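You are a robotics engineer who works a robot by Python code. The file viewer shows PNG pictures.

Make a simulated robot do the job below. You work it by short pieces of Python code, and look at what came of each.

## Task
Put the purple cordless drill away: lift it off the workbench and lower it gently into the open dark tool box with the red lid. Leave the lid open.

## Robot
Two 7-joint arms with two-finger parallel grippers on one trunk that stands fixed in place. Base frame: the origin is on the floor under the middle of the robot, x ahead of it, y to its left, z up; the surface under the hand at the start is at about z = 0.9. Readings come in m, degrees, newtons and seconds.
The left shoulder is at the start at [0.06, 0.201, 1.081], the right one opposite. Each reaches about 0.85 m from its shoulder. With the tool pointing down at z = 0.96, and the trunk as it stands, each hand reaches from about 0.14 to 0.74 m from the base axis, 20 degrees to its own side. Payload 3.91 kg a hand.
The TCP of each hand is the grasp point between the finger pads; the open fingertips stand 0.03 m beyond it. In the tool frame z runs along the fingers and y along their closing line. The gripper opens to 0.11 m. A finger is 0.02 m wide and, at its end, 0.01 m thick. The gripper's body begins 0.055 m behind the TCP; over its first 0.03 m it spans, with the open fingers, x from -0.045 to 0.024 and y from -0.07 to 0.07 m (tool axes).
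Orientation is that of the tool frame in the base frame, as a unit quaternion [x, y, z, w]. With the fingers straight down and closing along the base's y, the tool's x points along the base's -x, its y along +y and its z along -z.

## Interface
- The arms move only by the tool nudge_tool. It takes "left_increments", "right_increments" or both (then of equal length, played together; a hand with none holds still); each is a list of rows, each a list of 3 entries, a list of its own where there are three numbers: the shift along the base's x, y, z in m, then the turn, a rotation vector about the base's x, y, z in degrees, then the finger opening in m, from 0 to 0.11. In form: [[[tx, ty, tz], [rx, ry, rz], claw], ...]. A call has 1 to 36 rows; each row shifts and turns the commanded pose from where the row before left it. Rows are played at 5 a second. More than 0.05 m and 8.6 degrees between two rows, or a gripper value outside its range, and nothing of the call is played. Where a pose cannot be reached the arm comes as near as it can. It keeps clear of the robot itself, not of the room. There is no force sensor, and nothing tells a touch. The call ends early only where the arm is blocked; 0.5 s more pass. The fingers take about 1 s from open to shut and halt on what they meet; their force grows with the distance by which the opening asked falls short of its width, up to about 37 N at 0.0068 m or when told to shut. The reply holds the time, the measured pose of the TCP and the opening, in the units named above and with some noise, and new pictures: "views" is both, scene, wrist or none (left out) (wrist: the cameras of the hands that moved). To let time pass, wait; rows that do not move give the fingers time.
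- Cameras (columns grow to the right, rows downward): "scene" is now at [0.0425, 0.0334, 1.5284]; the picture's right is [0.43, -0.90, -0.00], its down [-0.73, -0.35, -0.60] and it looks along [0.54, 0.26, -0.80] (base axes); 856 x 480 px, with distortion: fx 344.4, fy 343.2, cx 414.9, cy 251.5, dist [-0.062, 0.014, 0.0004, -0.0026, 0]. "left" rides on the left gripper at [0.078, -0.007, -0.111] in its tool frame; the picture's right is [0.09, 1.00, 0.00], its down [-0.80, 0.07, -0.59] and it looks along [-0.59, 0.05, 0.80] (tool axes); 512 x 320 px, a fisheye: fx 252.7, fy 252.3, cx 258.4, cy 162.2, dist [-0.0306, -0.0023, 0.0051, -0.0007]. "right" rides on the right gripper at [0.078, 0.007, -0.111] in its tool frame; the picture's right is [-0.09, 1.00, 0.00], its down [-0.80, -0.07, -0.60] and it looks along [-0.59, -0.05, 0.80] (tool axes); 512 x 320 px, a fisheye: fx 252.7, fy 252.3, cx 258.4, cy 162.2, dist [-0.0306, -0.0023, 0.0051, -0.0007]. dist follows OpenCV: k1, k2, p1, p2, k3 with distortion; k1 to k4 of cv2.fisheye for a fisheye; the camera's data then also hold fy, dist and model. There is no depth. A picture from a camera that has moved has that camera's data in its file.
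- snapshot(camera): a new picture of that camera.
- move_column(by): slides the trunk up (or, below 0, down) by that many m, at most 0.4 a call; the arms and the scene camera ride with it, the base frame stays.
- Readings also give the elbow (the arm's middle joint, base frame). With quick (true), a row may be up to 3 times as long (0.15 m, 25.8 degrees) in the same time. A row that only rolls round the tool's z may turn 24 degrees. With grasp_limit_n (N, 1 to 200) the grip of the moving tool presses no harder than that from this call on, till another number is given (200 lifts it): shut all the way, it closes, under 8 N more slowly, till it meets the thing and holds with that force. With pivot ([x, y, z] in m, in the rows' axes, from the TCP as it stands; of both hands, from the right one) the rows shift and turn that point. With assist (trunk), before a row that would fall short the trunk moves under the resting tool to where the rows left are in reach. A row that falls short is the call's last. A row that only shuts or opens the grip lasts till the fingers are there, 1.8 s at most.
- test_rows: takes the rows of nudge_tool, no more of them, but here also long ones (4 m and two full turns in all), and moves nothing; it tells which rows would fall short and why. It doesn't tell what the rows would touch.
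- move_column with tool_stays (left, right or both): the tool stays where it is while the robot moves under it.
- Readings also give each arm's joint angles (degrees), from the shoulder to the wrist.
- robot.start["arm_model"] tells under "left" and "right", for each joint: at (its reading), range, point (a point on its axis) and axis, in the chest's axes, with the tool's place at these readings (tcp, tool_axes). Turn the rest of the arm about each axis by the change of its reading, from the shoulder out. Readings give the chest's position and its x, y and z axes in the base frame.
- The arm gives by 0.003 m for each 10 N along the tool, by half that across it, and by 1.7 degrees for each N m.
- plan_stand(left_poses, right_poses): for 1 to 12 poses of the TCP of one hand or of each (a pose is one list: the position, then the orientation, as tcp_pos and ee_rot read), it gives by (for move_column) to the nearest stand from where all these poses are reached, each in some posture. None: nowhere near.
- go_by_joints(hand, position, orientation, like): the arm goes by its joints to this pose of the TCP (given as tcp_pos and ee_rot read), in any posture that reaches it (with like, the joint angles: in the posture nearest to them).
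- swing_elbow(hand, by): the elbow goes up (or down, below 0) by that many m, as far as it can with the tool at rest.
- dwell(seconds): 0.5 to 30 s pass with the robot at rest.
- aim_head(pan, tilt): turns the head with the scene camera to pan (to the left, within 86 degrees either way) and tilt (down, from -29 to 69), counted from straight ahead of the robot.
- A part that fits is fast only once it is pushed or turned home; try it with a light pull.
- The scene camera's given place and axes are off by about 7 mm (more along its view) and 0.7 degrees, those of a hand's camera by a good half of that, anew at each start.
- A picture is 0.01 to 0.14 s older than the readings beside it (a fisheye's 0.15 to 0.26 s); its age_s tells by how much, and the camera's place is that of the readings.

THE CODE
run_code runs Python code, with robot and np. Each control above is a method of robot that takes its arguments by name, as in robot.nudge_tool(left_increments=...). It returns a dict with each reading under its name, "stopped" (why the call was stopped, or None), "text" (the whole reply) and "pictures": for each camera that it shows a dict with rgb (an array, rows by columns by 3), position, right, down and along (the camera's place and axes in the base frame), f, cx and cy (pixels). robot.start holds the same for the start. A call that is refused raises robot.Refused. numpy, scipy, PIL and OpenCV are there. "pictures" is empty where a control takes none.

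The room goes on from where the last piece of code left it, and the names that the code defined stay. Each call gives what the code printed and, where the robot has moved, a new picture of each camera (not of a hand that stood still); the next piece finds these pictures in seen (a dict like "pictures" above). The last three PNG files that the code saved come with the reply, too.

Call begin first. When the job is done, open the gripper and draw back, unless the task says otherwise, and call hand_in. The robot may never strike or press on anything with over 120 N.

Request:
begin()

```text
The code runs in /workdir/runs/start0.
t: 0.0
left_tcp_pos: [0.3011, 0.2266, 1.3226]
left_ee_rot: [0.0, 1.0, 0.0, 0.0]
left_opening: 0.1099
left_joint angles: [48.6, -12.0, 60.6, 77.4, -10.0, 112.2, 7.6]
left_elbow: [0.0133, 0.2663, 1.4093]
right_tcp_pos: [0.4106, -0.3661, 1.2129]
right_ee_rot: [0.0, 1.0, 0.0, 0.0]
right_opening: 0.1099
right_joint angles: [-8.8, 7.2, -17.6, 76.2, -17.7, 93.7, -10.2]
right_elbow: [0.0994, -0.3077, 1.3961]
trunk travel left (down, up): [-0.525, 0.065]
chest position: [0.0004, -0.0015, 1.0813]
chest axes: [[1.0, -0.0002, -0.001], [0.0002, 1.0, 0.0003], [0.001, -0.0003, 1.0]]
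head pan, tilt: [25.5, 53.4]
at 0 s; pictures: scene, right, left
```

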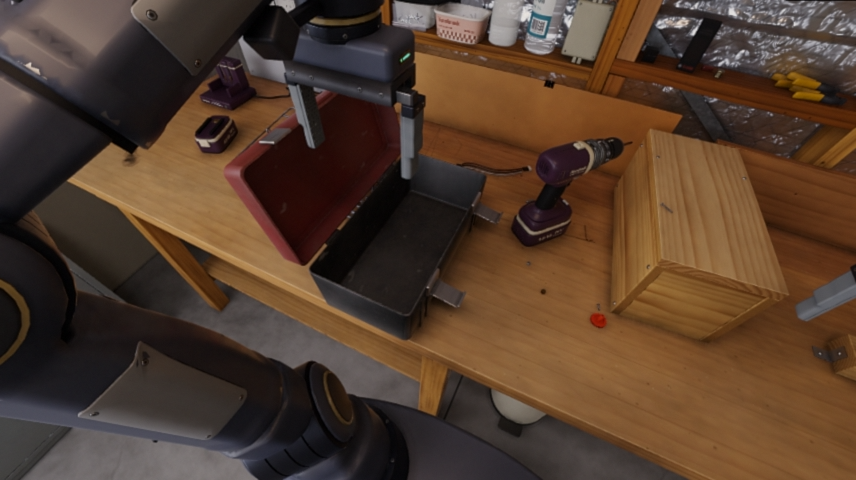

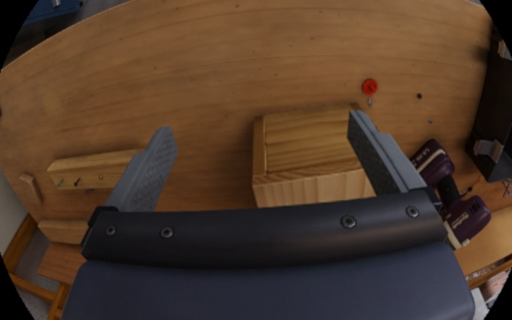

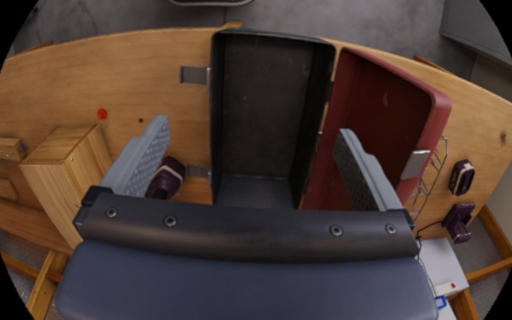

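```python
import cv2, json
from PIL import Image
from scipy.spatial.transform import Rotation as Rot
print(robot.start.keys())
for k,v in robot.start['pictures'].items():
    print(k,{a:b for a,b in v.items() if a!='rgb'})
print(robot.start['arm_model'])
def save(pic,name,box=None,s=2):
    im=pic['rgb'] if isinstance(pic,dict) else pic
    if box: im=im[box[1]:box[3],box[0]:box[2]]
    im=cv2.resize(im,None,fx=s,fy=s,interpolation=cv2.INTER_CUBIC)
    Image.fromarray(im).save(name)
P0=robot.start['pictures']
save(P0['scene'],'a.png',(200,60,680,380),3)
save(P0['left'],'b.png',None,2.5)
```

```text
dict_keys(['stopped', 'text', 't', 'left_tcp_pos', 'left_ee_rot', 'left_opening', 'left_joint angles', 'left_elbow', 'right_tcp_pos', 'right_ee_rot', 'right_opening', 'right_joint angles', 'right_elbow', 'trunk travel left (down, up)', 'chest position', 'chest axes', 'head pan, tilt', 'pictures', 'arm_model'])
scene {'position': array([0.0425, 0.0334, 1.5284]), 'right': array([ 4.303e-01, -9.027e-01, -7.000e-04]), 'down': array([-0.7253, -0.3452, -0.5956]), 'along': array([ 0.5374,  0.2568, -0.8033]), 'f': 344.4, 'cx': 414.9, 'cy': 251.5, 'fy': 343.2, 'dist': array([-0.062 ,  0.014 ,  0.0004, -0.0026,  0.    ]), 'model': 'radial', 'age_s': 0.1}
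right {'position': array([ 0.331 , -0.3581,  1.3249]), 'right': array([8.800e-02, 9.961e-01, 9.000e-04]), 'down': array([ 0.8016, -0.0713,  0.5937]), 'along': array([ 0.5914, -0.0515, -0.8047]), 'f': 252.7, 'cx': 258.4, 'cy': 162.2, 'fy': 252.3, 'dist': array([-0.0306, -0.0023,  0.0051, -0.0007]), 'model': 'fisheye', 'age_s': 0.166}
left {'position': array([0.2232, 0.2194, 1.4346]), 'right': array([-8.720e-02,  9.962e-01,  6.000e-04]), 'down': array([0.8021, 0.0698, 0.593 ]), 'along': array([ 0.5907,  0.0521, -0.8052]), 'f': 252.7, 'cx': 258.4, 'cy': 162.2, 'fy': 252.3, 'dist': array([-0.0306, -0.0023,  0.0051, -0.0007]), 'model': 'fisheye', 'age_s': 0.19}
{'left': {'at': [48.6, -11.99, 60.61, 77.42, -9.98, 112.19, 7.61], 'range': [[-129.0, 129.0], [-84.0, 118.0], [-147.0, 147.0], [2.0, 152.0], [-164.0, 164.0], [-115.0, 115.0], [-172.0, 172.0]], 'point': [[0.0591, 0.1465, -0.1509], [0.0589, 0.2017, 0.0002], [0.0449, 0.2209, 0.0988], [0.0121, 0.2657, 0.3288], [0.1037, 0.2535, 0.3666], [0.2984, 0.2275, 0.4469], [0.2984, 0.2274, 0.3769]], 'axis': [[-0.001, 0.3432, 0.9393], [-0.7499, 0.6211, -0.2277], [0.1383, -0.1894, -0.9721], [0.1956, 0.9674, -0.1606], [-0.9174, 0.1227, -0.3785], [0.1326, 0.9912, -0.0002], [-0.0008, 0.0003, 1.0]], 'slides': [False, False, False, False, False, False, False], 'tcp': [0.2986, 0.2274, 0.2419], 'tool_axes': [[-1.0, 0.0001, -0.0008], [0.0001, 1.0, -0.0003], [0.0008, -0.0003, -1.0]]}, 'right': {'at': [-8.85, 7.15, -17.59, 76.2, -17.71, 93.7, -10.21], 'range': [[-129.0, 129.0], [-84.0, 118.0], [-147.0, 147.0], [2.0, 152.0], [-164.0, 164.0], [-115.0, 115.0], [-172.0, 172.0]], 'point': [[0.0591, -0.1459, -0.1509], [0.0589, -0.2011, 0.0003], [0.0713, -0.2337, 0.0955], [0.1001, -0.3099, 0.3177], [0.1982, -0.3276, 0.3242], [0.4065, -0.3651, 0.3382], [0.4066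, -0.3652, 0.2682]], 'axis': [[0.001, 0.3426, -0.9395], [-0.1542, 0.9283, 0.3384], [0.122, -0.322, 0.9389], [0.1493, 0.9411, 0.3033], [0.982, -0.177, 0.0657], [0.1774, 0.9841, -0.0002], [0.001, -0.0004, -1.0]], 'slides': [False, False, False, False, False, False, False], 'tcp': [0.4068, -0.3652, 0.1332], 'tool_axes': [[-1.0, 0.0001, -0.001], [0.0001, 1.0, -0.0004], [0.001, -0.0004, -1.0]]}}
at 0 s; pictures: a.png, b.png
```

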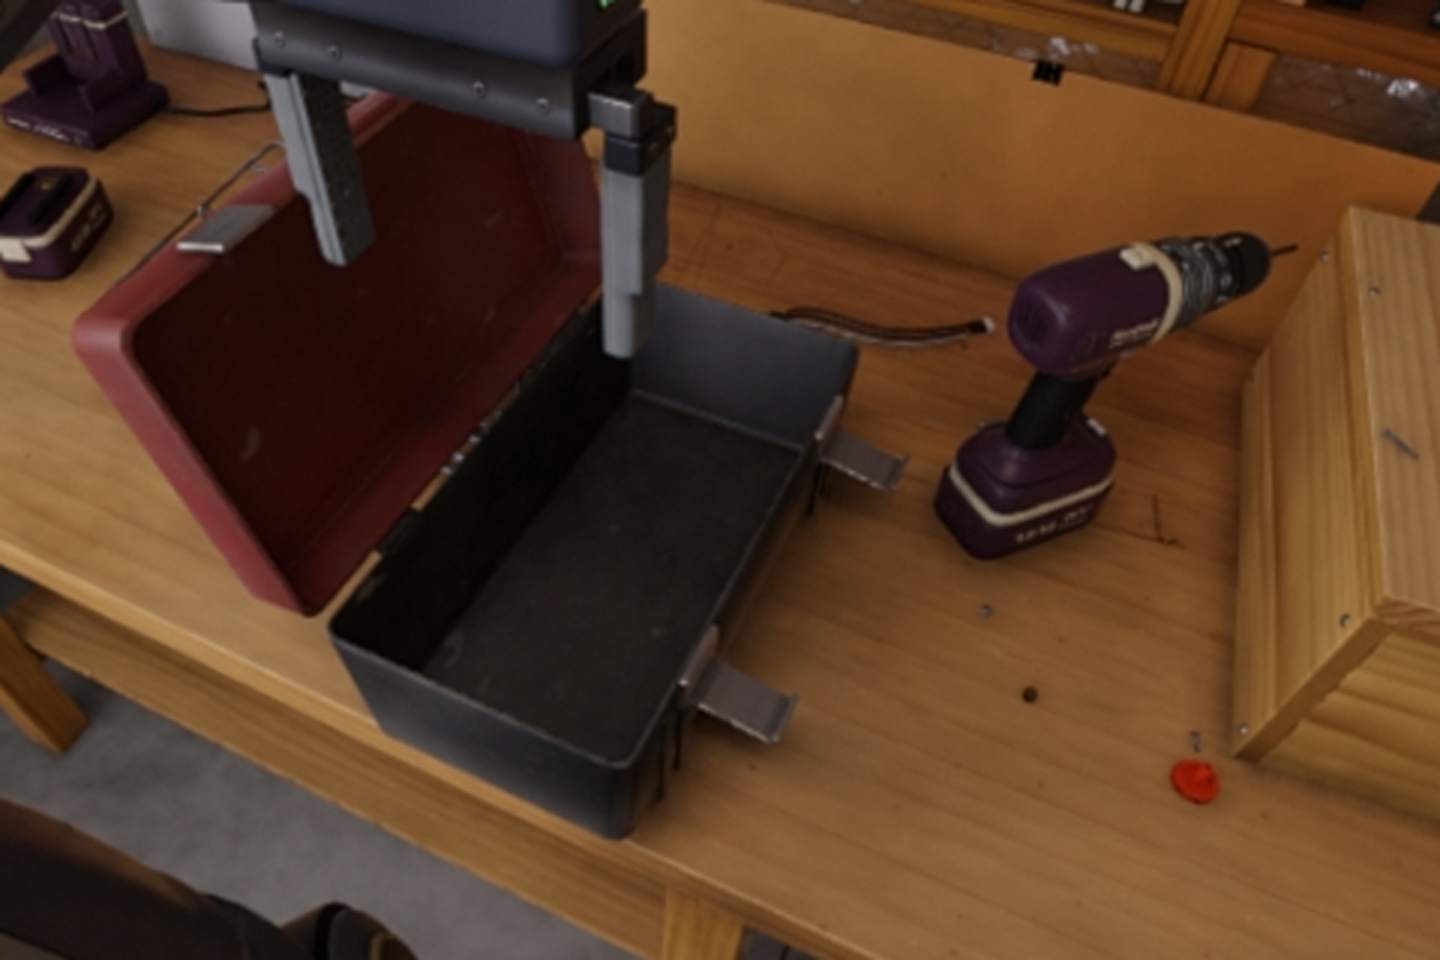

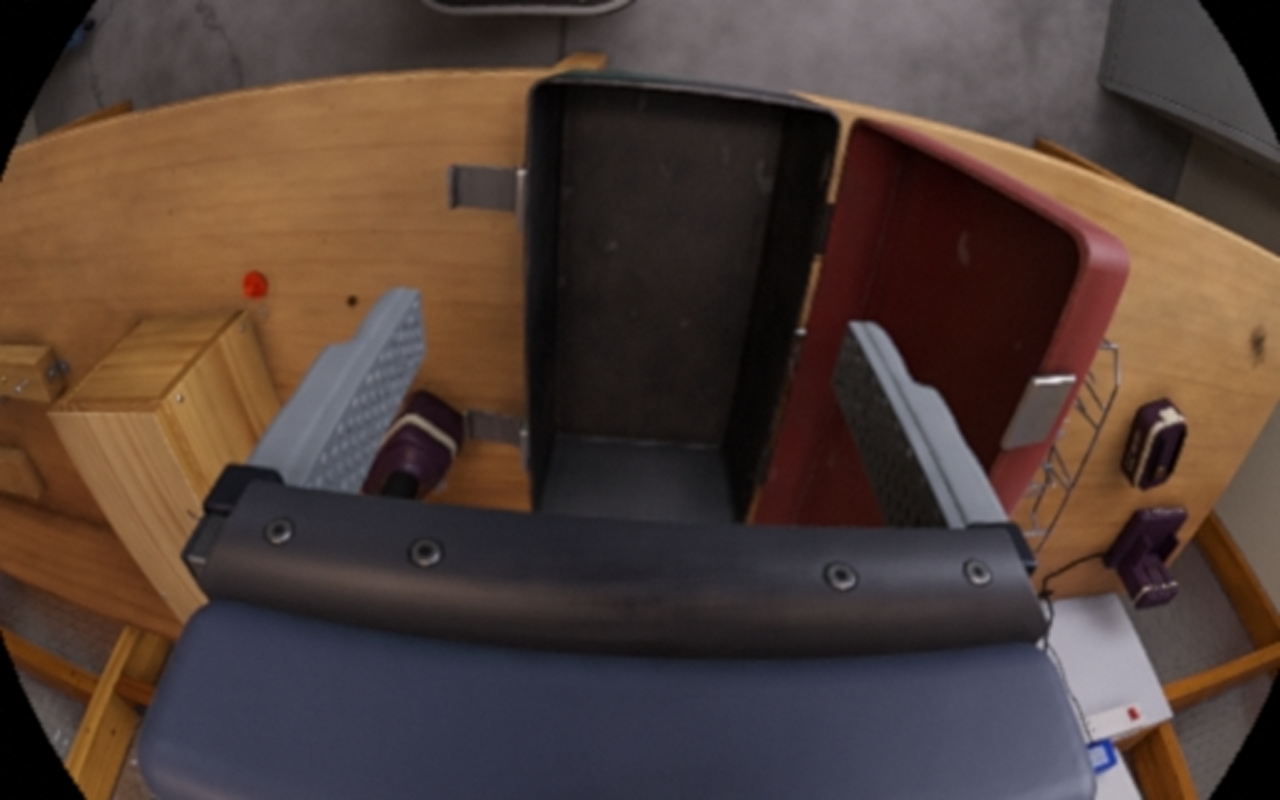

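```python
def Kof(p): return np.array([[p['f'],0,p['cx']],[0,p['fy'],p['cy']],[0,0,1.]])
def Rof(p): return np.array([p['right'],p['down'],p['along']]).T
def ray(p,u,v):
    pt=np.array([[[u,v]]],float)
    if p['model']=='fisheye': n=cv2.fisheye.undistortPoints(pt,Kof(p),np.array(p['dist'],float))[0,0]
    else: n=cv2.undistortPointsIter(pt,Kof(p),np.array(p['dist'],float),None,None,(3,100,1e-9))[0,0]
    d=Rof(p)@np.array([n[0],n[1],1.]); return np.array(p['position']),d/np.linalg.norm(d)
def proj(p,X):
    X=np.atleast_2d(np.array(X,float)); c=(X-p['position'])@Rof(p)
    if p['model']=='fisheye':
        r=np.hypot(c[:,0],c[:,1]);th=np.arctan2(r,c[:,2]);k=p['dist']
        td=th*(1+k[0]*th**2+k[1]*th**4+k[2]*th**6+k[3]*th**8)
        return np.c_[p['f']*td*c[:,0]/r+p['cx'],p['fy']*td*c[:,1]/r+p['cy']]
    return cv2.projectPoints(c,np.zeros(3),np.zeros(3),Kof(p),np.array(p['dist'],float))[0][:,0]
def onz(p,u,v,z):
    o,d=ray(p,u,v); return o+d*(z-o[2])/d[2]
def tri(*obs):
    A=np.zeros((3,3));b=np.zeros(3);rs=[]
    for p,u,v in obs:
        o,d=ray(p,u,v);M=np.eye(3)-np.outer(d,d);A+=M;b+=M@o;rs.append((o,M))
    X=np.linalg.solve(A,b); return X.round(4),[round(float(np.linalg.norm(M@(X-o))),4) for o,M in rs]
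S,L,R=P0['scene'],P0['left'],P0['right']
def sa(x,y): return (S,200+(x+.5)/3-.5,60+(y+.5)/3-.5)
def lb(x,y): return (L,(x+.5)/2.5-.5,(y+.5)/2.5-.5)
print('red',tri(sa(1195,780),lb(255,285),(R,369.5,87)))
print('nut',tri(sa(1030,694),lb(352,300),(R,419,96)))
print('box near right top',tri(sa(628,765),lb(535,85)))
print('box near left top',tri(sa(333,630),lb(835,112)))
print('box floor far left',tri(sa(632,393),lb(722,447)))
print('box floor far right',tri(sa(800,450),lb(555,437)))
print('latch1',tri(sa(778,740),lb(452,168)),tri(sa(797,697),lb(450,208)))
print('wood corner',tri(sa(1380,600),lb(160,410)))
print('lid corner',tri(sa(85,335),lb(1120,255)))
for n,xy in dict(fr=(857,345),fl=(660,285)).items():
    print(n,[onz(*sa(*xy),z).round(3) for z in (1.0,1.02)])
print('battery',[onz(*sa(*xy),.9).round(3) for xy in [(985,558),(937,515),(1110,495)]])
save(R,'c.png',None,2.5)
```

```text
red (array([ 0.4787, -0.1702,  0.9067]), [0.014, 0.008, 0.0065])
nut (array([ 0.4949, -0.0516,  0.9078]), [0.0129, 0.0074, 0.0059])
box near right top (array([0.2764, 0.1517, 0.9989]), [0.0047, 0.0047])
box near left top (array([0.2762, 0.3566, 1.0004]), [0.0013, 0.0013])
box floor far left (array([0.7038, 0.3579, 0.8406]), [0.0079, 0.0079])
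box floor far right (array([0.6219, 0.1653, 0.9336]), [0.0129, 0.0129])
latch1 (array([0.3456, 0.0838, 0.9677]), [0.0061, 0.0061]) (array([0.3763, 0.0833, 0.9736]), [0.0069, 0.0069])
wood corner (array([ 0.5282, -0.2071,  1.0648]), [0.0083, 0.0083])
lid corner (array([0.2866, 0.4686, 1.1872]), [0.0023, 0.0023])
fr [array([0.666, 0.151, 1.   ]), array([0.642, 0.146, 1.02 ])]
fl [array([0.667, 0.318, 1.   ]), array([0.643, 0.307, 1.02 ])]
battery [array([0.591, 0.005, 0.9  ]), array([0.617, 0.05 , 0.9  ]), array([ 0.7  , -0.073,  0.9  ])]
at 0 s; pictures: c.png
```

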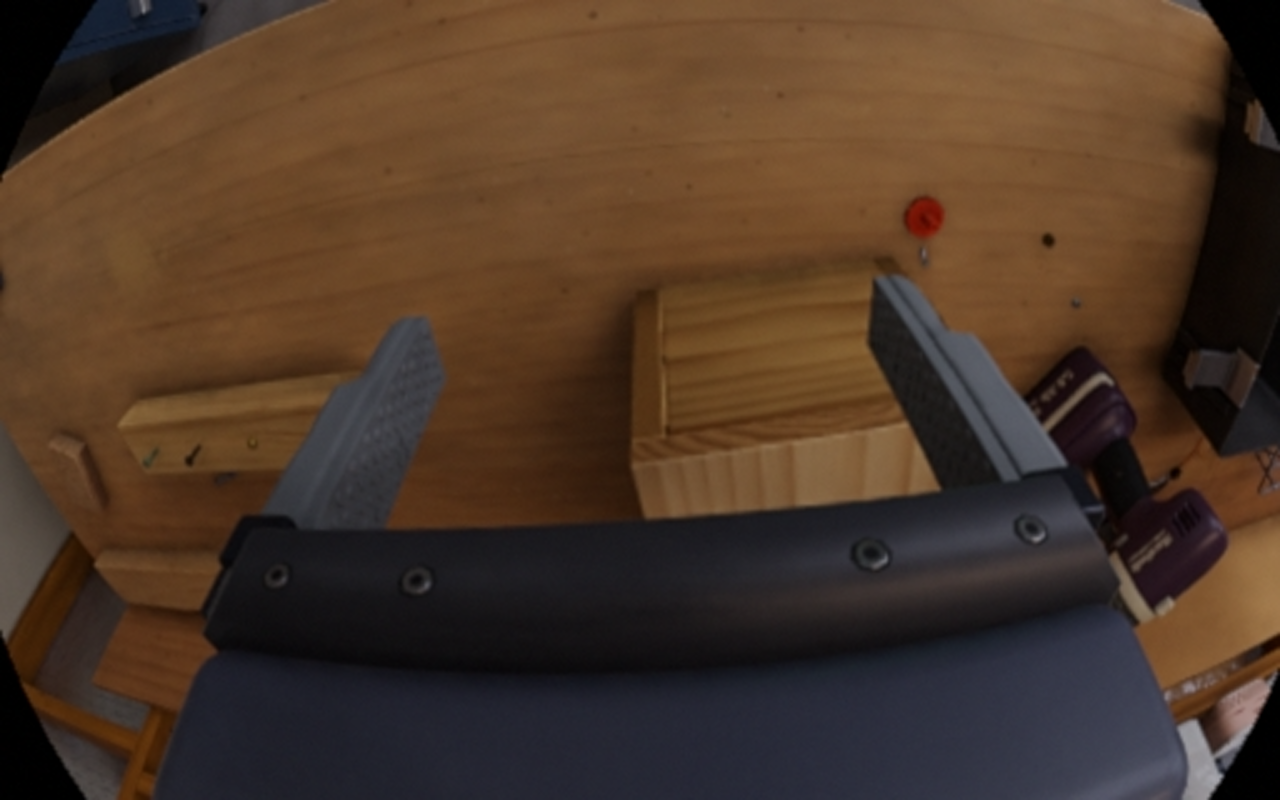

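```python
st={'r':robot.start}
def cur(h):
    r=st['r']; return np.array(r[h+'_tcp_pos'],float),Rot.from_quat(r[h+'_ee_rot']),float(r[h+'_opening'])
claw={'left':0.11,'right':0.11}
def mkrows(p0,R0,p1,R1,c,step=0.03,ang=6,ease=True,n=None):
    dp=np.array(p1)-p0; rv=(R1*R0.inv()).as_rotvec(degrees=True)
    if n is None:
        n=max(1,int(np.ceil(max(np.linalg.norm(dp)/step,np.linalg.norm(rv)/ang)*(1.5 if ease else 1))))
    t=np.linspace(0,1,n+1); s=3*t**2-2*t**3 if ease else t
    return [[(dp*d).tolist(),(rv*d).tolist(),c] for d in np.diff(s)]
def play(h,rows,views='none',**kw):
    for i in range(0,len(rows),36):
        r=robot.nudge_tool(**{h+'_increments':rows[i:i+36]},views=views if i+36>=len(rows) else 'none',**kw) if views!='none' else robot.nudge_tool(**{h+'_increments':rows[i:i+36]},**kw)
        st['r']=r
        if r['stopped']: print('STOPPED',r['stopped']); break
    return r
def show(h):
    r=st['r']; print(h,np.round(r[h+'_tcp_pos'],4),np.round(r[h+'_ee_rot'],4),r[h+'_opening'],r[h+'_joint angles'],'elbow',r[h+'_elbow'])
def goto(h,p1,R1=None,step=0.03,ang=6,views='none',**kw):
    p0,R0,_=cur(h)
    if R1 is None: R1=R0
    r=play(h,mkrows(p0,R0,p1,R1,claw[h],step,ang),views,**kw); show(h); return r
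def test(h,*poses):
    p0,R0,_=cur(h); rows=[]
    for p1,R1 in poses:
        rows+=mkrows(p0,R0,p1,R1,claw[h],n=1); p0,R0=np.array(p1),R1
    return robot.test_rows(**{h+'_increments':rows})['text']
DOWN=Rot.from_quat([0,1,0,0])
def ori(yaw,pitch=0,roll=0):
    # pitch: fingers lean forward (along the yaw heading) from straight down; roll about the tool z
    return Rot.from_euler('z',yaw,degrees=True)*Rot.from_euler('y',-pitch,degrees=True)*DOWN*Rot.from_euler('z',roll,degrees=True)
r=robot.aim_head(pan=0,tilt=42); st['r']=r; S1=r['pictures']['scene']
print(r['text'])
print(ori(50,30).as_matrix().round(2))
print(test('right',([0.47,-0.17,1.25],ori(45,15))))
```

```text
t: 1.3
left_tcp_pos: [0.301, 0.2268, 1.3227]
left_ee_rot: [0.0, 1.0, 0.0, 0.0]
left_opening: 0.1099
left_joint angles: [48.6, -11.9, 60.7, 77.4, -10.0, 112.3, 7.6]
left_elbow: [0.0167, 0.2653, 1.4082]
right_tcp_pos: [0.4105, -0.366, 1.2131]
right_ee_rot: [0.0, 1.0, 0.0, 0.0]
right_opening: 0.1099
right_joint angles: [-8.9, 7.2, -17.6, 76.1, -17.7, 93.8, -10.2]
right_elbow: [0.1039, -0.3098, 1.3998]
trunk travel left (down, up): [-0.525, 0.065]
chest position: [0.0004, -0.0015, 1.0813]
chest axes: [[1.0, 0.0, -0.001], [0.0, 1.0, 0.0003], [0.001, -0.0003, 1.0]]
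head pan, tilt: [0.0, 41.9]
[[-0.56 -0.77  0.32]
 [-0.66  0.64  0.38]
 [-0.5  -0.   -0.87]]
every row is in reach
at 1 s; pictures: scene
```

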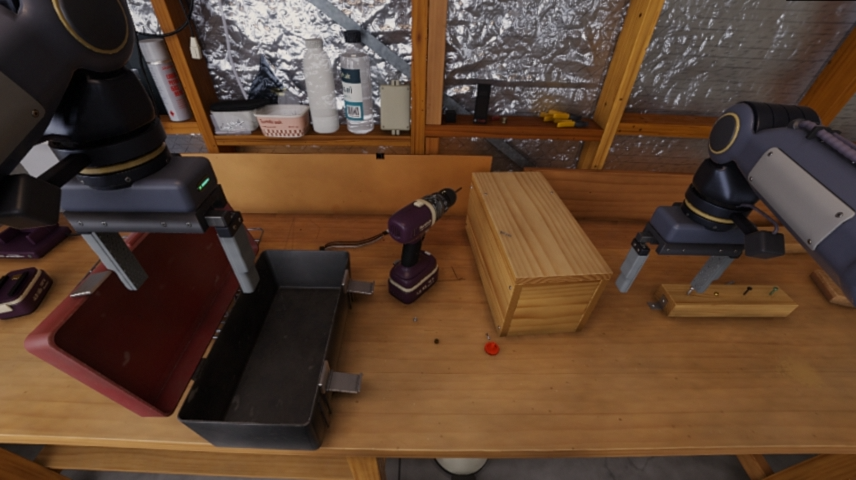

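```python
r=goto('right',[0.47,-0.17,1.25],ori(45,15),views='both')
R1=r['pictures']['right']; S2=r['pictures']['scene']
save(R1,'a.png',(100,0,420,220),4)
save(S1,'b.png',(330,160,510,330),6)
```

```text
right [ 0.4674 -0.1697  1.249 ] [-0.378  0.917  0.049  0.121] 0.1099 [-20.2, 13.0, -2.8, 73.9, -11.3, 85.7, -29.2] elbow [0.1304, -0.2892, 1.3989]
at 5 s; pictures: scene, right, a.png, b.png
```

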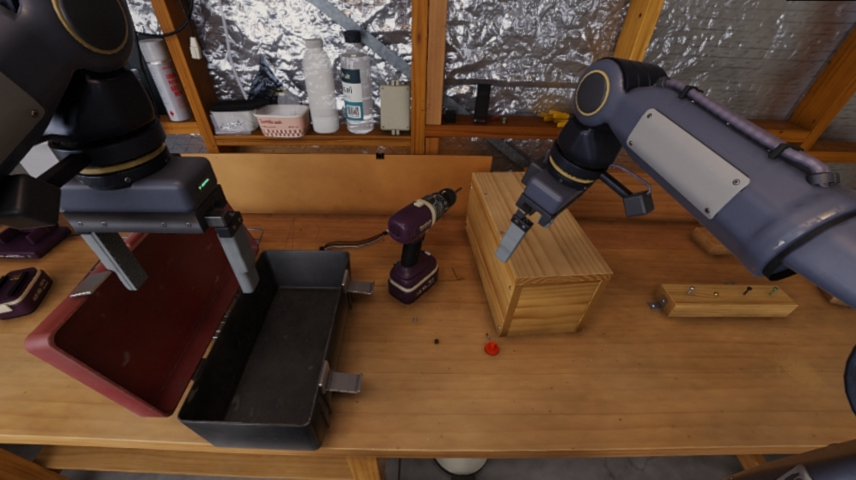

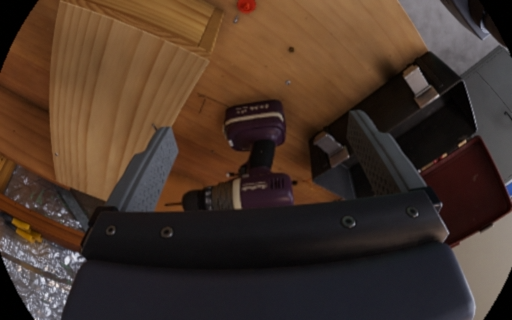

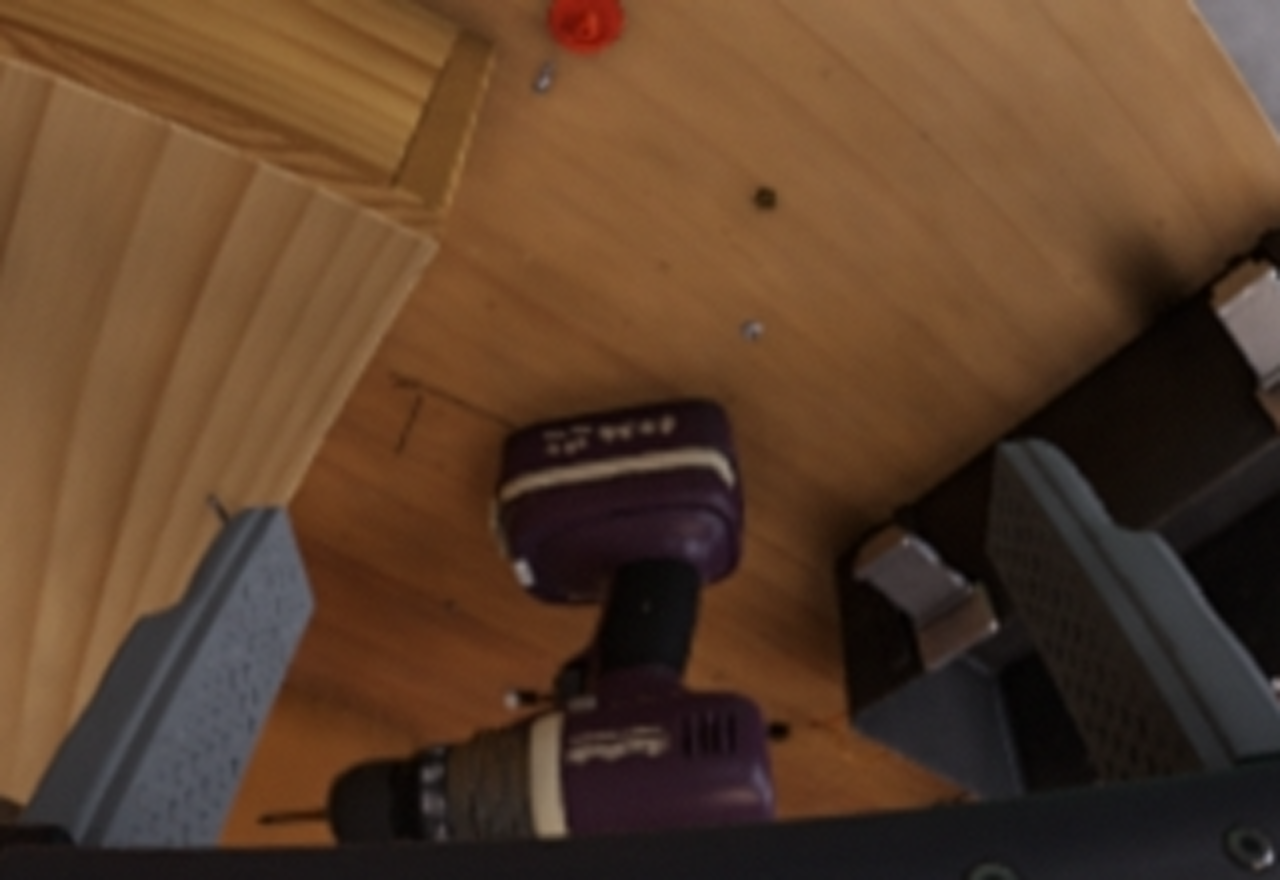

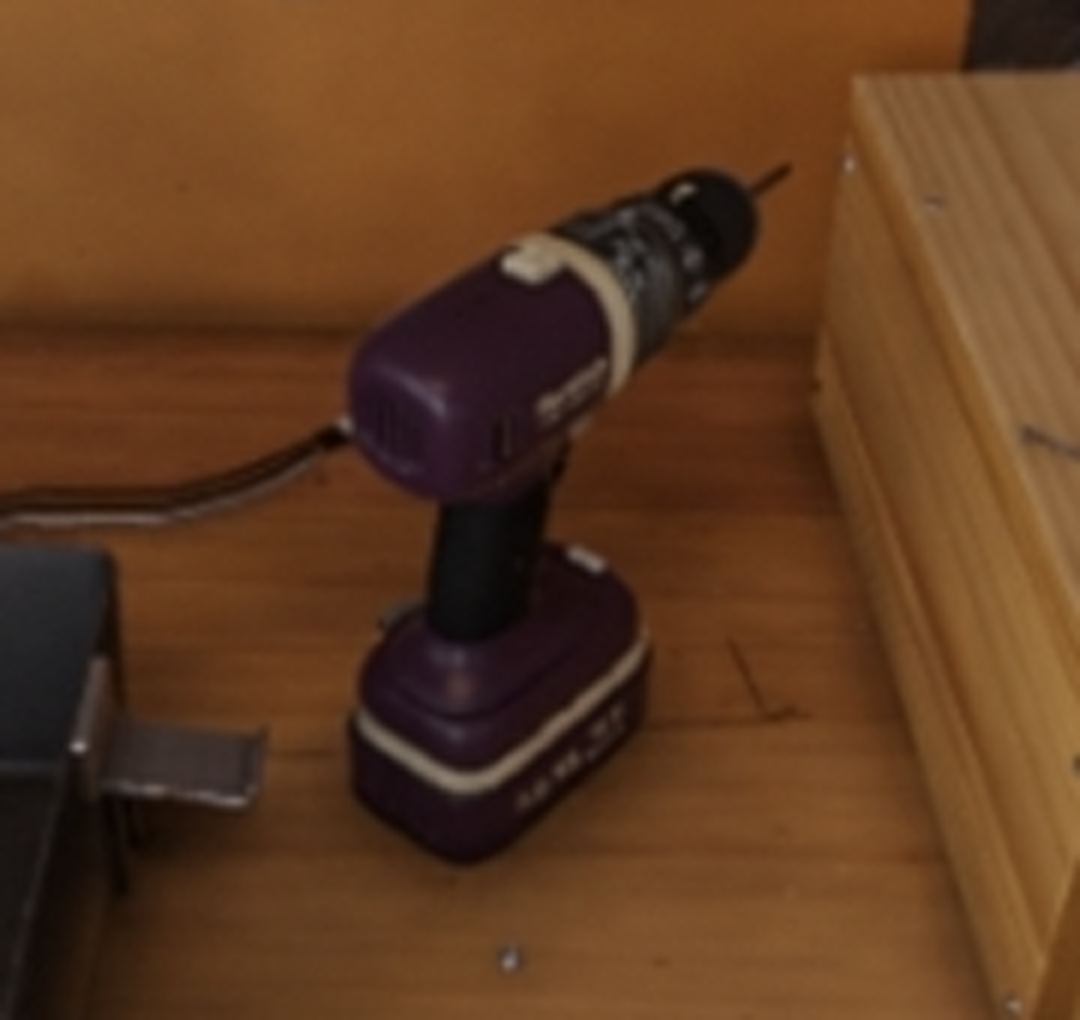

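```python
def snap(c):
    r=robot.snapshot(camera=c); 
    if 'left_tcp_pos' in r: st['r']=r
    return r['pictures'][c]
V={}
def view(h,name):
    st['r']=robot.dwell(seconds=0.6); p=snap(h); p['tcp']=cur(h)[:2]; V[name]=p; show(h); return p
view('right','r1')
print(test('right',([0.49,-0.14,1.18],ori(50,45))))
goto('right',[0.49,-0.14,1.18],ori(50,45))
view('right','r2')
save(np.ascontiguousarray(V['r2']['rgb']),'a.png',(100,0,420,220),4)
```

```text
right [ 0.4672 -0.1697  1.2491] [-0.378  0.917  0.049  0.121] 0.1099 [-20.2, 13.0, -2.8, 73.9, -11.3, 85.7, -29.2] elbow [0.1304, -0.2892, 1.3989]
every row is in reach
right [ 0.4899 -0.1406  1.1815] [-0.392  0.837  0.164  0.346] 0.1099 [-8.4, 6.6, -2.2, 99.7, 18.2, 45.8, -58.4] elbow [0.0976, -0.3085, 1.3966]
right [ 0.4899 -0.1406  1.1817] [-0.39   0.837  0.163  0.346] 0.1099 [-8.4, 6.6, -2.2, 99.7, 18.1, 45.8, -58.3] elbow [0.0976, -0.3085, 1.3966]
at 8 s; pictures: scene, right, a.png
```

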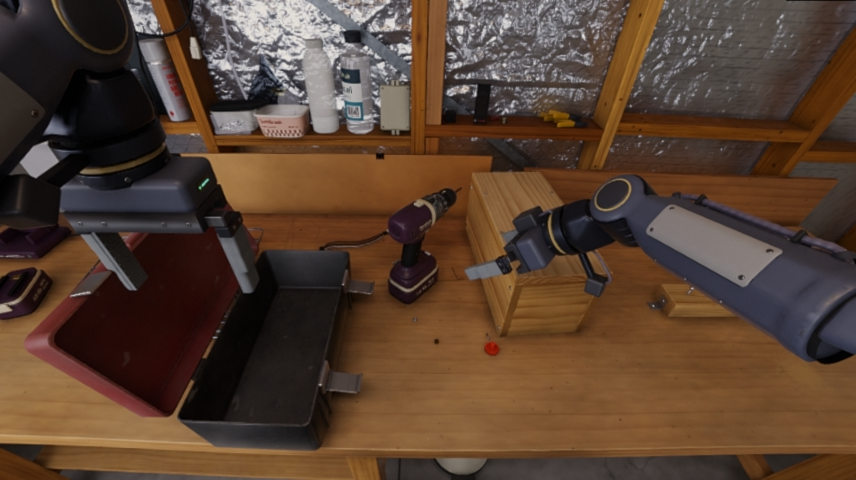

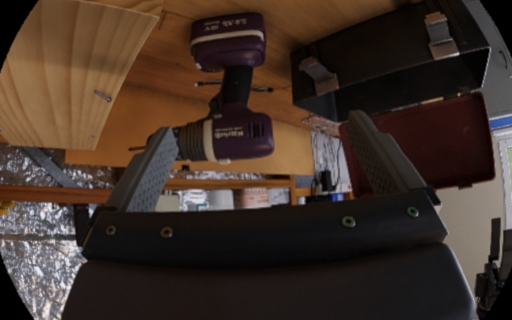

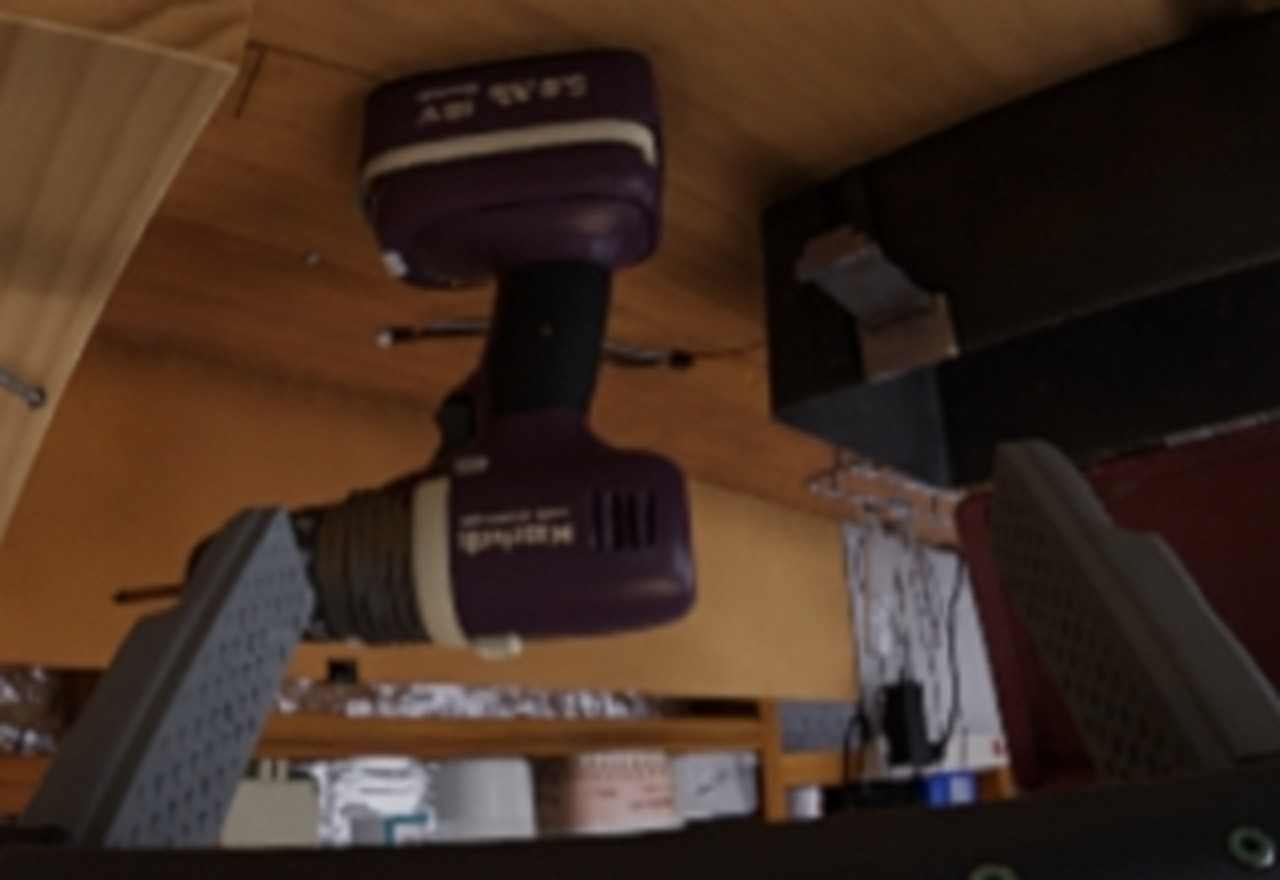

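```python
def cr(p,box,s): return lambda x,y:(p,box[0]+(x+.5)/s-.5,box[1]+(y+.5)/s-.5)
r1=cr(V['r1'],(100,0),4); r2=cr(V['r2'],(100,0),4); s1=cr(S1,(330,160),6); rc=cr(R,(0,0),2.5)
print('tip',tri(r1(260,820),r2(115,597)),tri(r1(260,820),r2(115,597),s1(790,167),sa(1297,247)))
print('led',tri(r1(522,572),r2(394,263)),tri(r1(522,572),r2(394,263),s1(586,558),sa(1097,427)))
print('switch',tri(r2(497,648),s1(532,262),sa(1138,257)))
print('dot on grip',tri(r1(646,605),r2(546,331)),tri(r1(646,605),r2(546,331),s1(522,561)))
print('vent',tri(r1(708,732),r2(623,520)),tri(r1(708,732),r2(623,520),s1(497,440)))
print('nut',tri(r1(765,198),rc(1048,240)),tri(r1(765,198),rc(1048,240),lb(352,300)),tri(r1(765,198),rc(1048,240),lb(352,300),(S1,436.5,341.5)))
print('screw',tri(r1(752,329),rc(1076,302)),tri(r1(752,329),rc(1076,302),s1(510,958)))
print('mark',tri(r1(418,385),r2(262,47)),tri(r1(418,385),r2(262,47),s1(768,716)))
print('crate corner',tri(r1(438,243),r2(238,68)),tri(r1(438,243),r2(238,68),(S1,516,280)))
print('box far right top',tri(r1(852,720),r2(775,413)),tri(r1(852,720),r2(775,413),s1(110,552)))
print('cable end',tri(r1(512,698),r2(385,338)),tri(r1(512,698),r2(385,338),s1(345,425)))
```

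```text
tip (array([ 0.8196, -0.1086,  1.1087]), [0.0008, 0.0008]) (array([ 0.7816, -0.1171,  1.1143]), [0.0127, 0.0046, 0.0088, 0.0089])
led (array([ 0.7194, -0.0272,  0.9719]), [0.0006, 0.0006]) (array([ 0.7019, -0.035 ,  0.9755]), [0.0104, 0.0076, 0.0089, 0.0109])
switch (array([ 0.6658, -0.0124,  1.1415]), [0.0084, 0.0059, 0.0049])
dot on grip (array([ 6.5230e-01, -6.0000e-04,  1.0268e+00]), [0.0008, 0.0008]) (array([ 0.6461, -0.0037,  1.0262]), [0.0049, 0.0045, 0.0091])
vent (array([0.6274, 0.0084, 1.1077]), [0.0006, 0.0006]) (array([0.6204, 0.0044, 1.1066]), [0.0055, 0.0044, 0.0096])
nut (array([ 0.4937, -0.0598,  0.925 ]), [0.0013, 0.0013]) (array([ 0.4992, -0.0513,  0.9113]), [0.0029, 0.0023, 0.0022]) (array([ 0.4971, -0.0493,  0.9046]), [0.0037, 0.0049, 0.0075, 0.0133])
screw (array([ 0.5503, -0.0132,  0.9234]), [0.0013, 0.0013]) (array([0.5576, 0.0022, 0.8971]), [0.0045, 0.0067, 0.0091])
mark (array([ 0.6995, -0.1148,  0.8981]), [0.0003, 0.0003]) (array([ 0.7025, -0.1126,  0.8852]), [0.0051, 0.0069, 0.0119])
crate corner (array([ 0.5194, -0.1915,  1.0876]), [0.0004, 0.0004]) (array([ 0.5187, -0.1909,  1.0775]), [0.0054, 0.0079, 0.0131])
box far right top (array([0.6656, 0.1687, 1.0137]), [0.0008, 0.0008]) (array([0.6545, 0.1549, 1.0196]), [0.0047, 0.0026, 0.0064])
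cable end (array([0.8997, 0.0861, 0.9013]), [0.0011, 0.0011]) (array([0.8915, 0.0836, 0.9001]), [0.0059, 0.0059, 0.0115])
at 8 s; pictures: none, as the robot has not moved
```

```python
print(test('right',([0.49,-0.12,1.30],ori(30,10)),([0.60,-0.02,1.30],ori(-10,-10)),([0.64,-0.03,1.30],ori(-35,-10))))
goto('right',[0.49,-0.12,1.30],ori(30,10))
goto('right',[0.56,-0.03,1.30],ori(-10,0))
view('right','r3')
save(V['r3'],'a.png',(100,0,420,220),4)
```

```text
right hand would fall short: row 2, 3 (row 2: joint 6 at its end (1 is at the shoulder); short by 0.096 m and 29.0 degrees; no clear posture reaches the last pose from here; with assist the robot looks for a place from which the rows are in reach)
right [ 0.49   -0.1187  1.2996] [-0.261  0.962  0.021  0.081] 0.1099 [-28.9, 25.0, -3.0, 52.6, -16.3, 100.9, -8.9] elbow [0.1819, -0.2421, 1.394]
right [ 0.5321 -0.0649  1.3006] [-0.051  0.998  0.009  0.038] 0.1099 [-35.7, 45.7, -22.3, 23.5, -3.7, 115.1, 11.3] elbow [0.2582, -0.151, 1.351]
right [ 0.5326 -0.0634  1.3   ] [-0.051  0.998  0.009  0.038] 0.1099 [-35.7, 45.7, -22.2, 23.6, -3.8, 115.0, 11.3] elbow [0.2582, -0.151, 1.351]
at 13 s; pictures: scene, right, a.png
```

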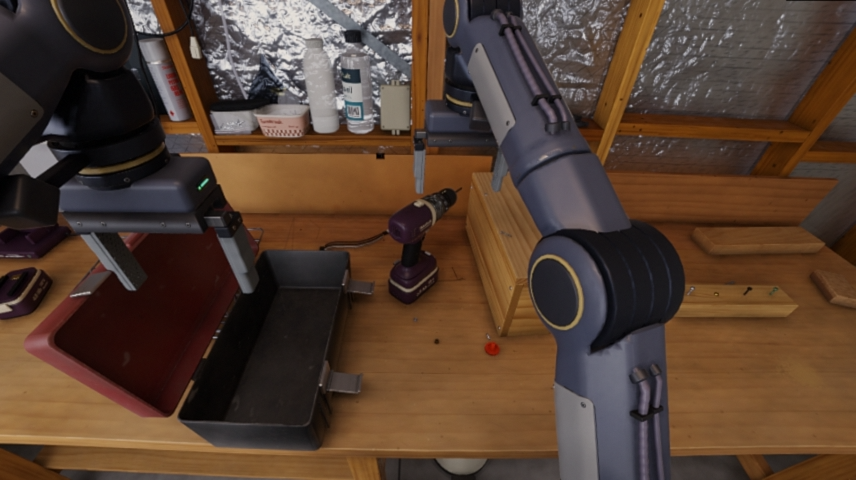

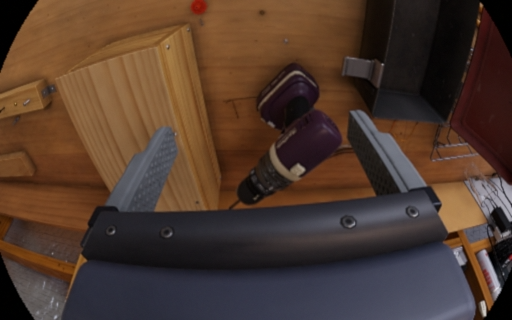

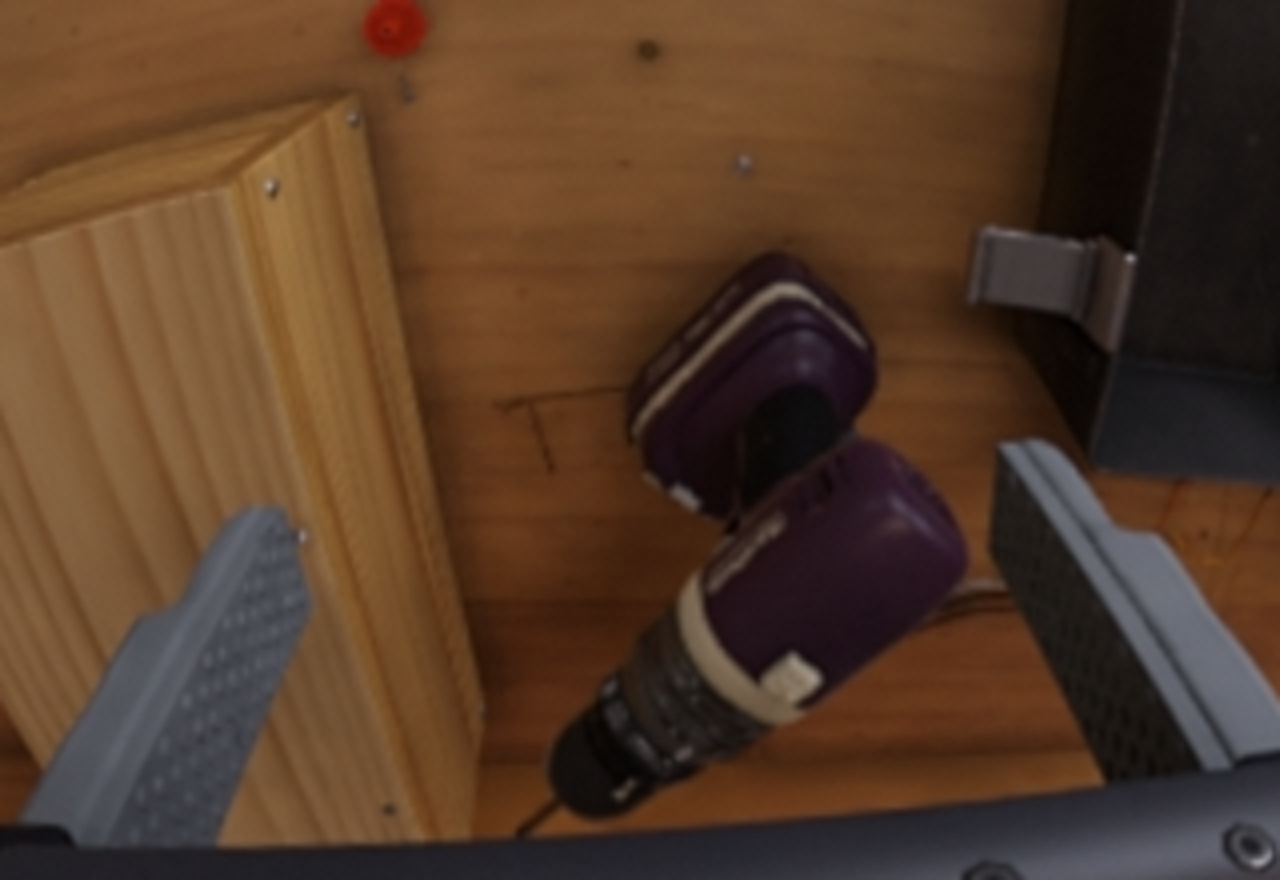

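```python
from scipy.optimize import least_squares
r3=cr(V['r3'],(100,0),4)
for p in (S,S1,S2): p['cam']='scene'
L['cam']='left'
for p in (R,V['r1'],V['r2'],V['r3']): p['cam']='right'
OBS={
'red':[sa(1195,780),lb(255,285),rc(924,217),r1(586,18),r3(395,27),(S1,491.8,348.8)],
'nut':[sa(1030,694),lb(352,300),rc(1048,240),r1(765,198),r3(648,49),(S1,436.5,341.3)],
'screw':[sa(986,610),rc(1076,302),r1(752,329),r3(743,163),s1(510,958)],
'mark':[r1(418,385),r2(262,47),r3(532,402),s1(768,716),sa(1160,541)],
'tip':[r1(260,820),r2(115,597),s1(790,167),sa(1297,247)],
'led':[r1(522,572),r2(394,263),r3(684,496),s1(586,558),sa(1097,427)],
'switch':[r2(497,648),r3(792,680),s1(532,262),sa(1138,257)],
'dot':[r1(646,605),r2(546,331),r3(768,440),s1(522,561)],
'vent':[r1(708,732),r2(623,520),r3(820,482),s1(497,440)],
'crate':[r1(438,243),r2(238,68),r3(230,185),sa(1380,600),lb(160,410)],
'cable':[r1(512,698),r2(385,338),sa(988,325)],
'nail1':[r3(271,187),sa(1345,621),lb(181,398)],
'nail2':[r3(353,119),sa(1243,729),s1(1013,1005)],
'latchA':[r3(972,303),s1(265,733),sa(908,458),r1(855,570)],
'boxNR':[sa(628,765),lb(535,85)],
'boxNL':[sa(333,630),lb(835,112)],
'boxFR':[r1(852,720),r2(775,413),r3(1097,465),s1(110,552),sa(857,345)],
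}
cams=['scene','left','right']
CAL={c:np.zeros(6) for c in cams}
def fix(p,cal=None):
    c=(cal or CAL)[p['cam']]; q=dict(p); Rm=Rof(p)
    q['position']=np.array(p['position'])+Rm@c[:3]
    Rn=Rm@Rot.from_rotvec(c[3:]).as_matrix(); q['right'],q['down'],q['along']=Rn.T
    return q
def bundle():
    names=list(OBS); X0=np.array([tri(*OBS[n])[0] for n in names])
    def res(x):
        cal={c:x[6*i:6*i+6] for i,c in enumerate(cams)}; X=x[18:].reshape(-1,3); o=[]
        for n,Xi in zip(names,X):
            for p,u,v in OBS[n]: o+=list((proj(fix(p,cal),Xi)[0]-[u,v])/0.5)
        for c in cams:
            k=1 if c=='scene' else .6
            o+=list(cal[c][:3]/(.005*k))+list(cal[c][3:]/np.radians(.5*k))
        return np.array(o)
    s=least_squares(res,np.r_[np.zeros(18),X0.ravel()],loss='soft_l1',x_scale=0.01)
    for i,c in enumerate(cams): CAL[c]=s.x[6*i:6*i+6]; print(c,CAL[c][:3].round(4),np.degrees(CAL[c][3:]).round(2))
    PT=dict(zip(names,s.x[18:].reshape(-1,3)))
    for n in names: print(n,PT[n].round(4),[round(float(np.linalg.norm(proj(fix(p),PT[n])[0]-[u,v])),1) for p,u,v in OBS[n]])
    return PT
PT=bundle()
```

```text
scene [ 0.0006 -0.0057 -0.0005] [ 0.78 -0.11 -0.92]
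left [ 0.0014 -0.0001 -0.0001] [-0.01  0.06  0.11]
right [ 0.0006 -0.0019  0.0051] [-0.29 -0.3   0.27]
red [ 0.4863 -0.1694  0.9063] [0.4, 0.3, 0.2, 0.4, 0.5, 1.3]
nut [ 0.5036 -0.0502  0.9054] [0.5, 0.4, 0.2, 0.2, 0.1, 0.9]
screw [ 0.5628 -0.0019  0.9037] [0.5, 0.1, 0.1, 0.5, 0.4]
mark [ 0.7013 -0.1125  0.8981] [0.9, 0.6, 0.6, 0.2, 0.2]
tip [ 0.8115 -0.1113  1.1104] [0.7, 0.5, 0.1, 0.2]
led [ 0.7146 -0.0307  0.9777] [0.3, 0.2, 0.5, 0.2, 0.1]
switch [ 0.6843 -0.0049  1.1446] [0.1, 0.1, 0.1, 0.2]
dot [ 0.6529 -0.0019  1.0288] [0.5, 0.2, 0.4, 0.6]
vent [0.6254 0.0043 1.1095] [0.3, 0.1, 0.5, 1.0]
crate [ 0.5192 -0.1894  1.0884] [0.4, 0.3, 0.7, 0.4, 1.0]
cable [0.8983 0.0836 0.9042] [0.2, 0.2, 0.5]
nail1 [ 0.5302 -0.1886  1.0526] [0.2, 0.2, 0.1]
nail2 [ 0.5306 -0.1891  0.9211] [0.3, 0.3, 0.3]
latchA [0.5976 0.0915 0.9929] [0.7, 0.6, 0.6, 0.5]
boxNR [0.2767 0.1546 1.0207] [0.2, 0.2]
boxNL [0.2737 0.349  1.028 ] [0.2, 0.2]
boxFR [0.6623 0.1572 1.0225] [0.5, 1.1, 1.0, 0.5, 1.0]
at 13 s; pictures: none, as the robot has not moved
```

```python
def rect(p,O,ex,ey,xr,yr,res=0.0004,grid=0.02):
    xs=np.arange(xr[0],xr[1],res); ys=np.arange(yr[1],yr[0],-res)
    gx,gy=np.meshgrid(xs,ys); X=np.array(O)+gx[...,None]*np.array(ex)+gy[...,None]*np.array(ey)
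    uv=proj(fix(p),X.reshape(-1,3)).reshape(len(ys),len(xs),2).astype(np.float32)
    im=cv2.remap(p['rgb'],uv[...,0],uv[...,1],cv2.INTER_CUBIC)
    im=(255*(im/255.)**0.6).astype(np.uint8); ov=im.copy()
    for x in np.arange(np.ceil(xr[0]/grid)*grid,xr[1],grid):
        c=int((x-xr[0])/res); cv2.line(ov,(c,0),(c,len(ys)),(0,255,255),1); cv2.putText(im,'%.2f'%x,(c+1,12),0,.38,(255,255,255),1); cv2.putText(ov,'%.2f'%x,(c+1,12),0,.38,(255,255,255),1)
    for y in np.arange(np.ceil(yr[0]/grid)*grid,yr[1],grid):
        c=int((yr[1]-y)/res); cv2.line(ov,(0,c),(len(xs),c),(0,255,255),1); cv2.putText(im,'%.2f'%y,(1,c-2),0,.38,(255,255,255),1); cv2.putText(ov,'%.2f'%y,(1,c-2),0,.38,(255,255,255),1)
    return cv2.addWeighted(im,.7,ov,.3,0)
hd=np.radians(-40); Xd=np.array([np.cos(hd),np.sin(hd),0]); Yd=np.array([-np.sin(hd),np.cos(hd),0]); Z=np.array([0,0,1.])
Od=np.array([0.6843,-0.0049,0.9])
save(rect(V['r2'],Od,Xd,Z,(-.12,.2),(-.04,.28)),'a.png',s=1)
save(rect(V['r3'],Od+Z*.21,Xd,Yd,(-.14,.2),(-.1,.1)),'b.png',s=1)
save(rect(L,[0,0,1.022],[1,0,0],[0,1,0],(.22,.72),(.04,.52),res=.0005),'c.png',s=1)
for n in ('dot','vent','led','tip'): print(n,np.array([Xd,Yd,Z])@(PT[n]-Od))
```

```text
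dot [-0.02599894 -0.01789719  0.12884585]
vent [-0.05101659 -0.0307657   0.20945353]
led [ 0.03980972 -0.00031521  0.0776678 ]
tip [0.16587401 0.00024211 0.21039843]
at 13 s; pictures: a.png, b.png, c.png
```

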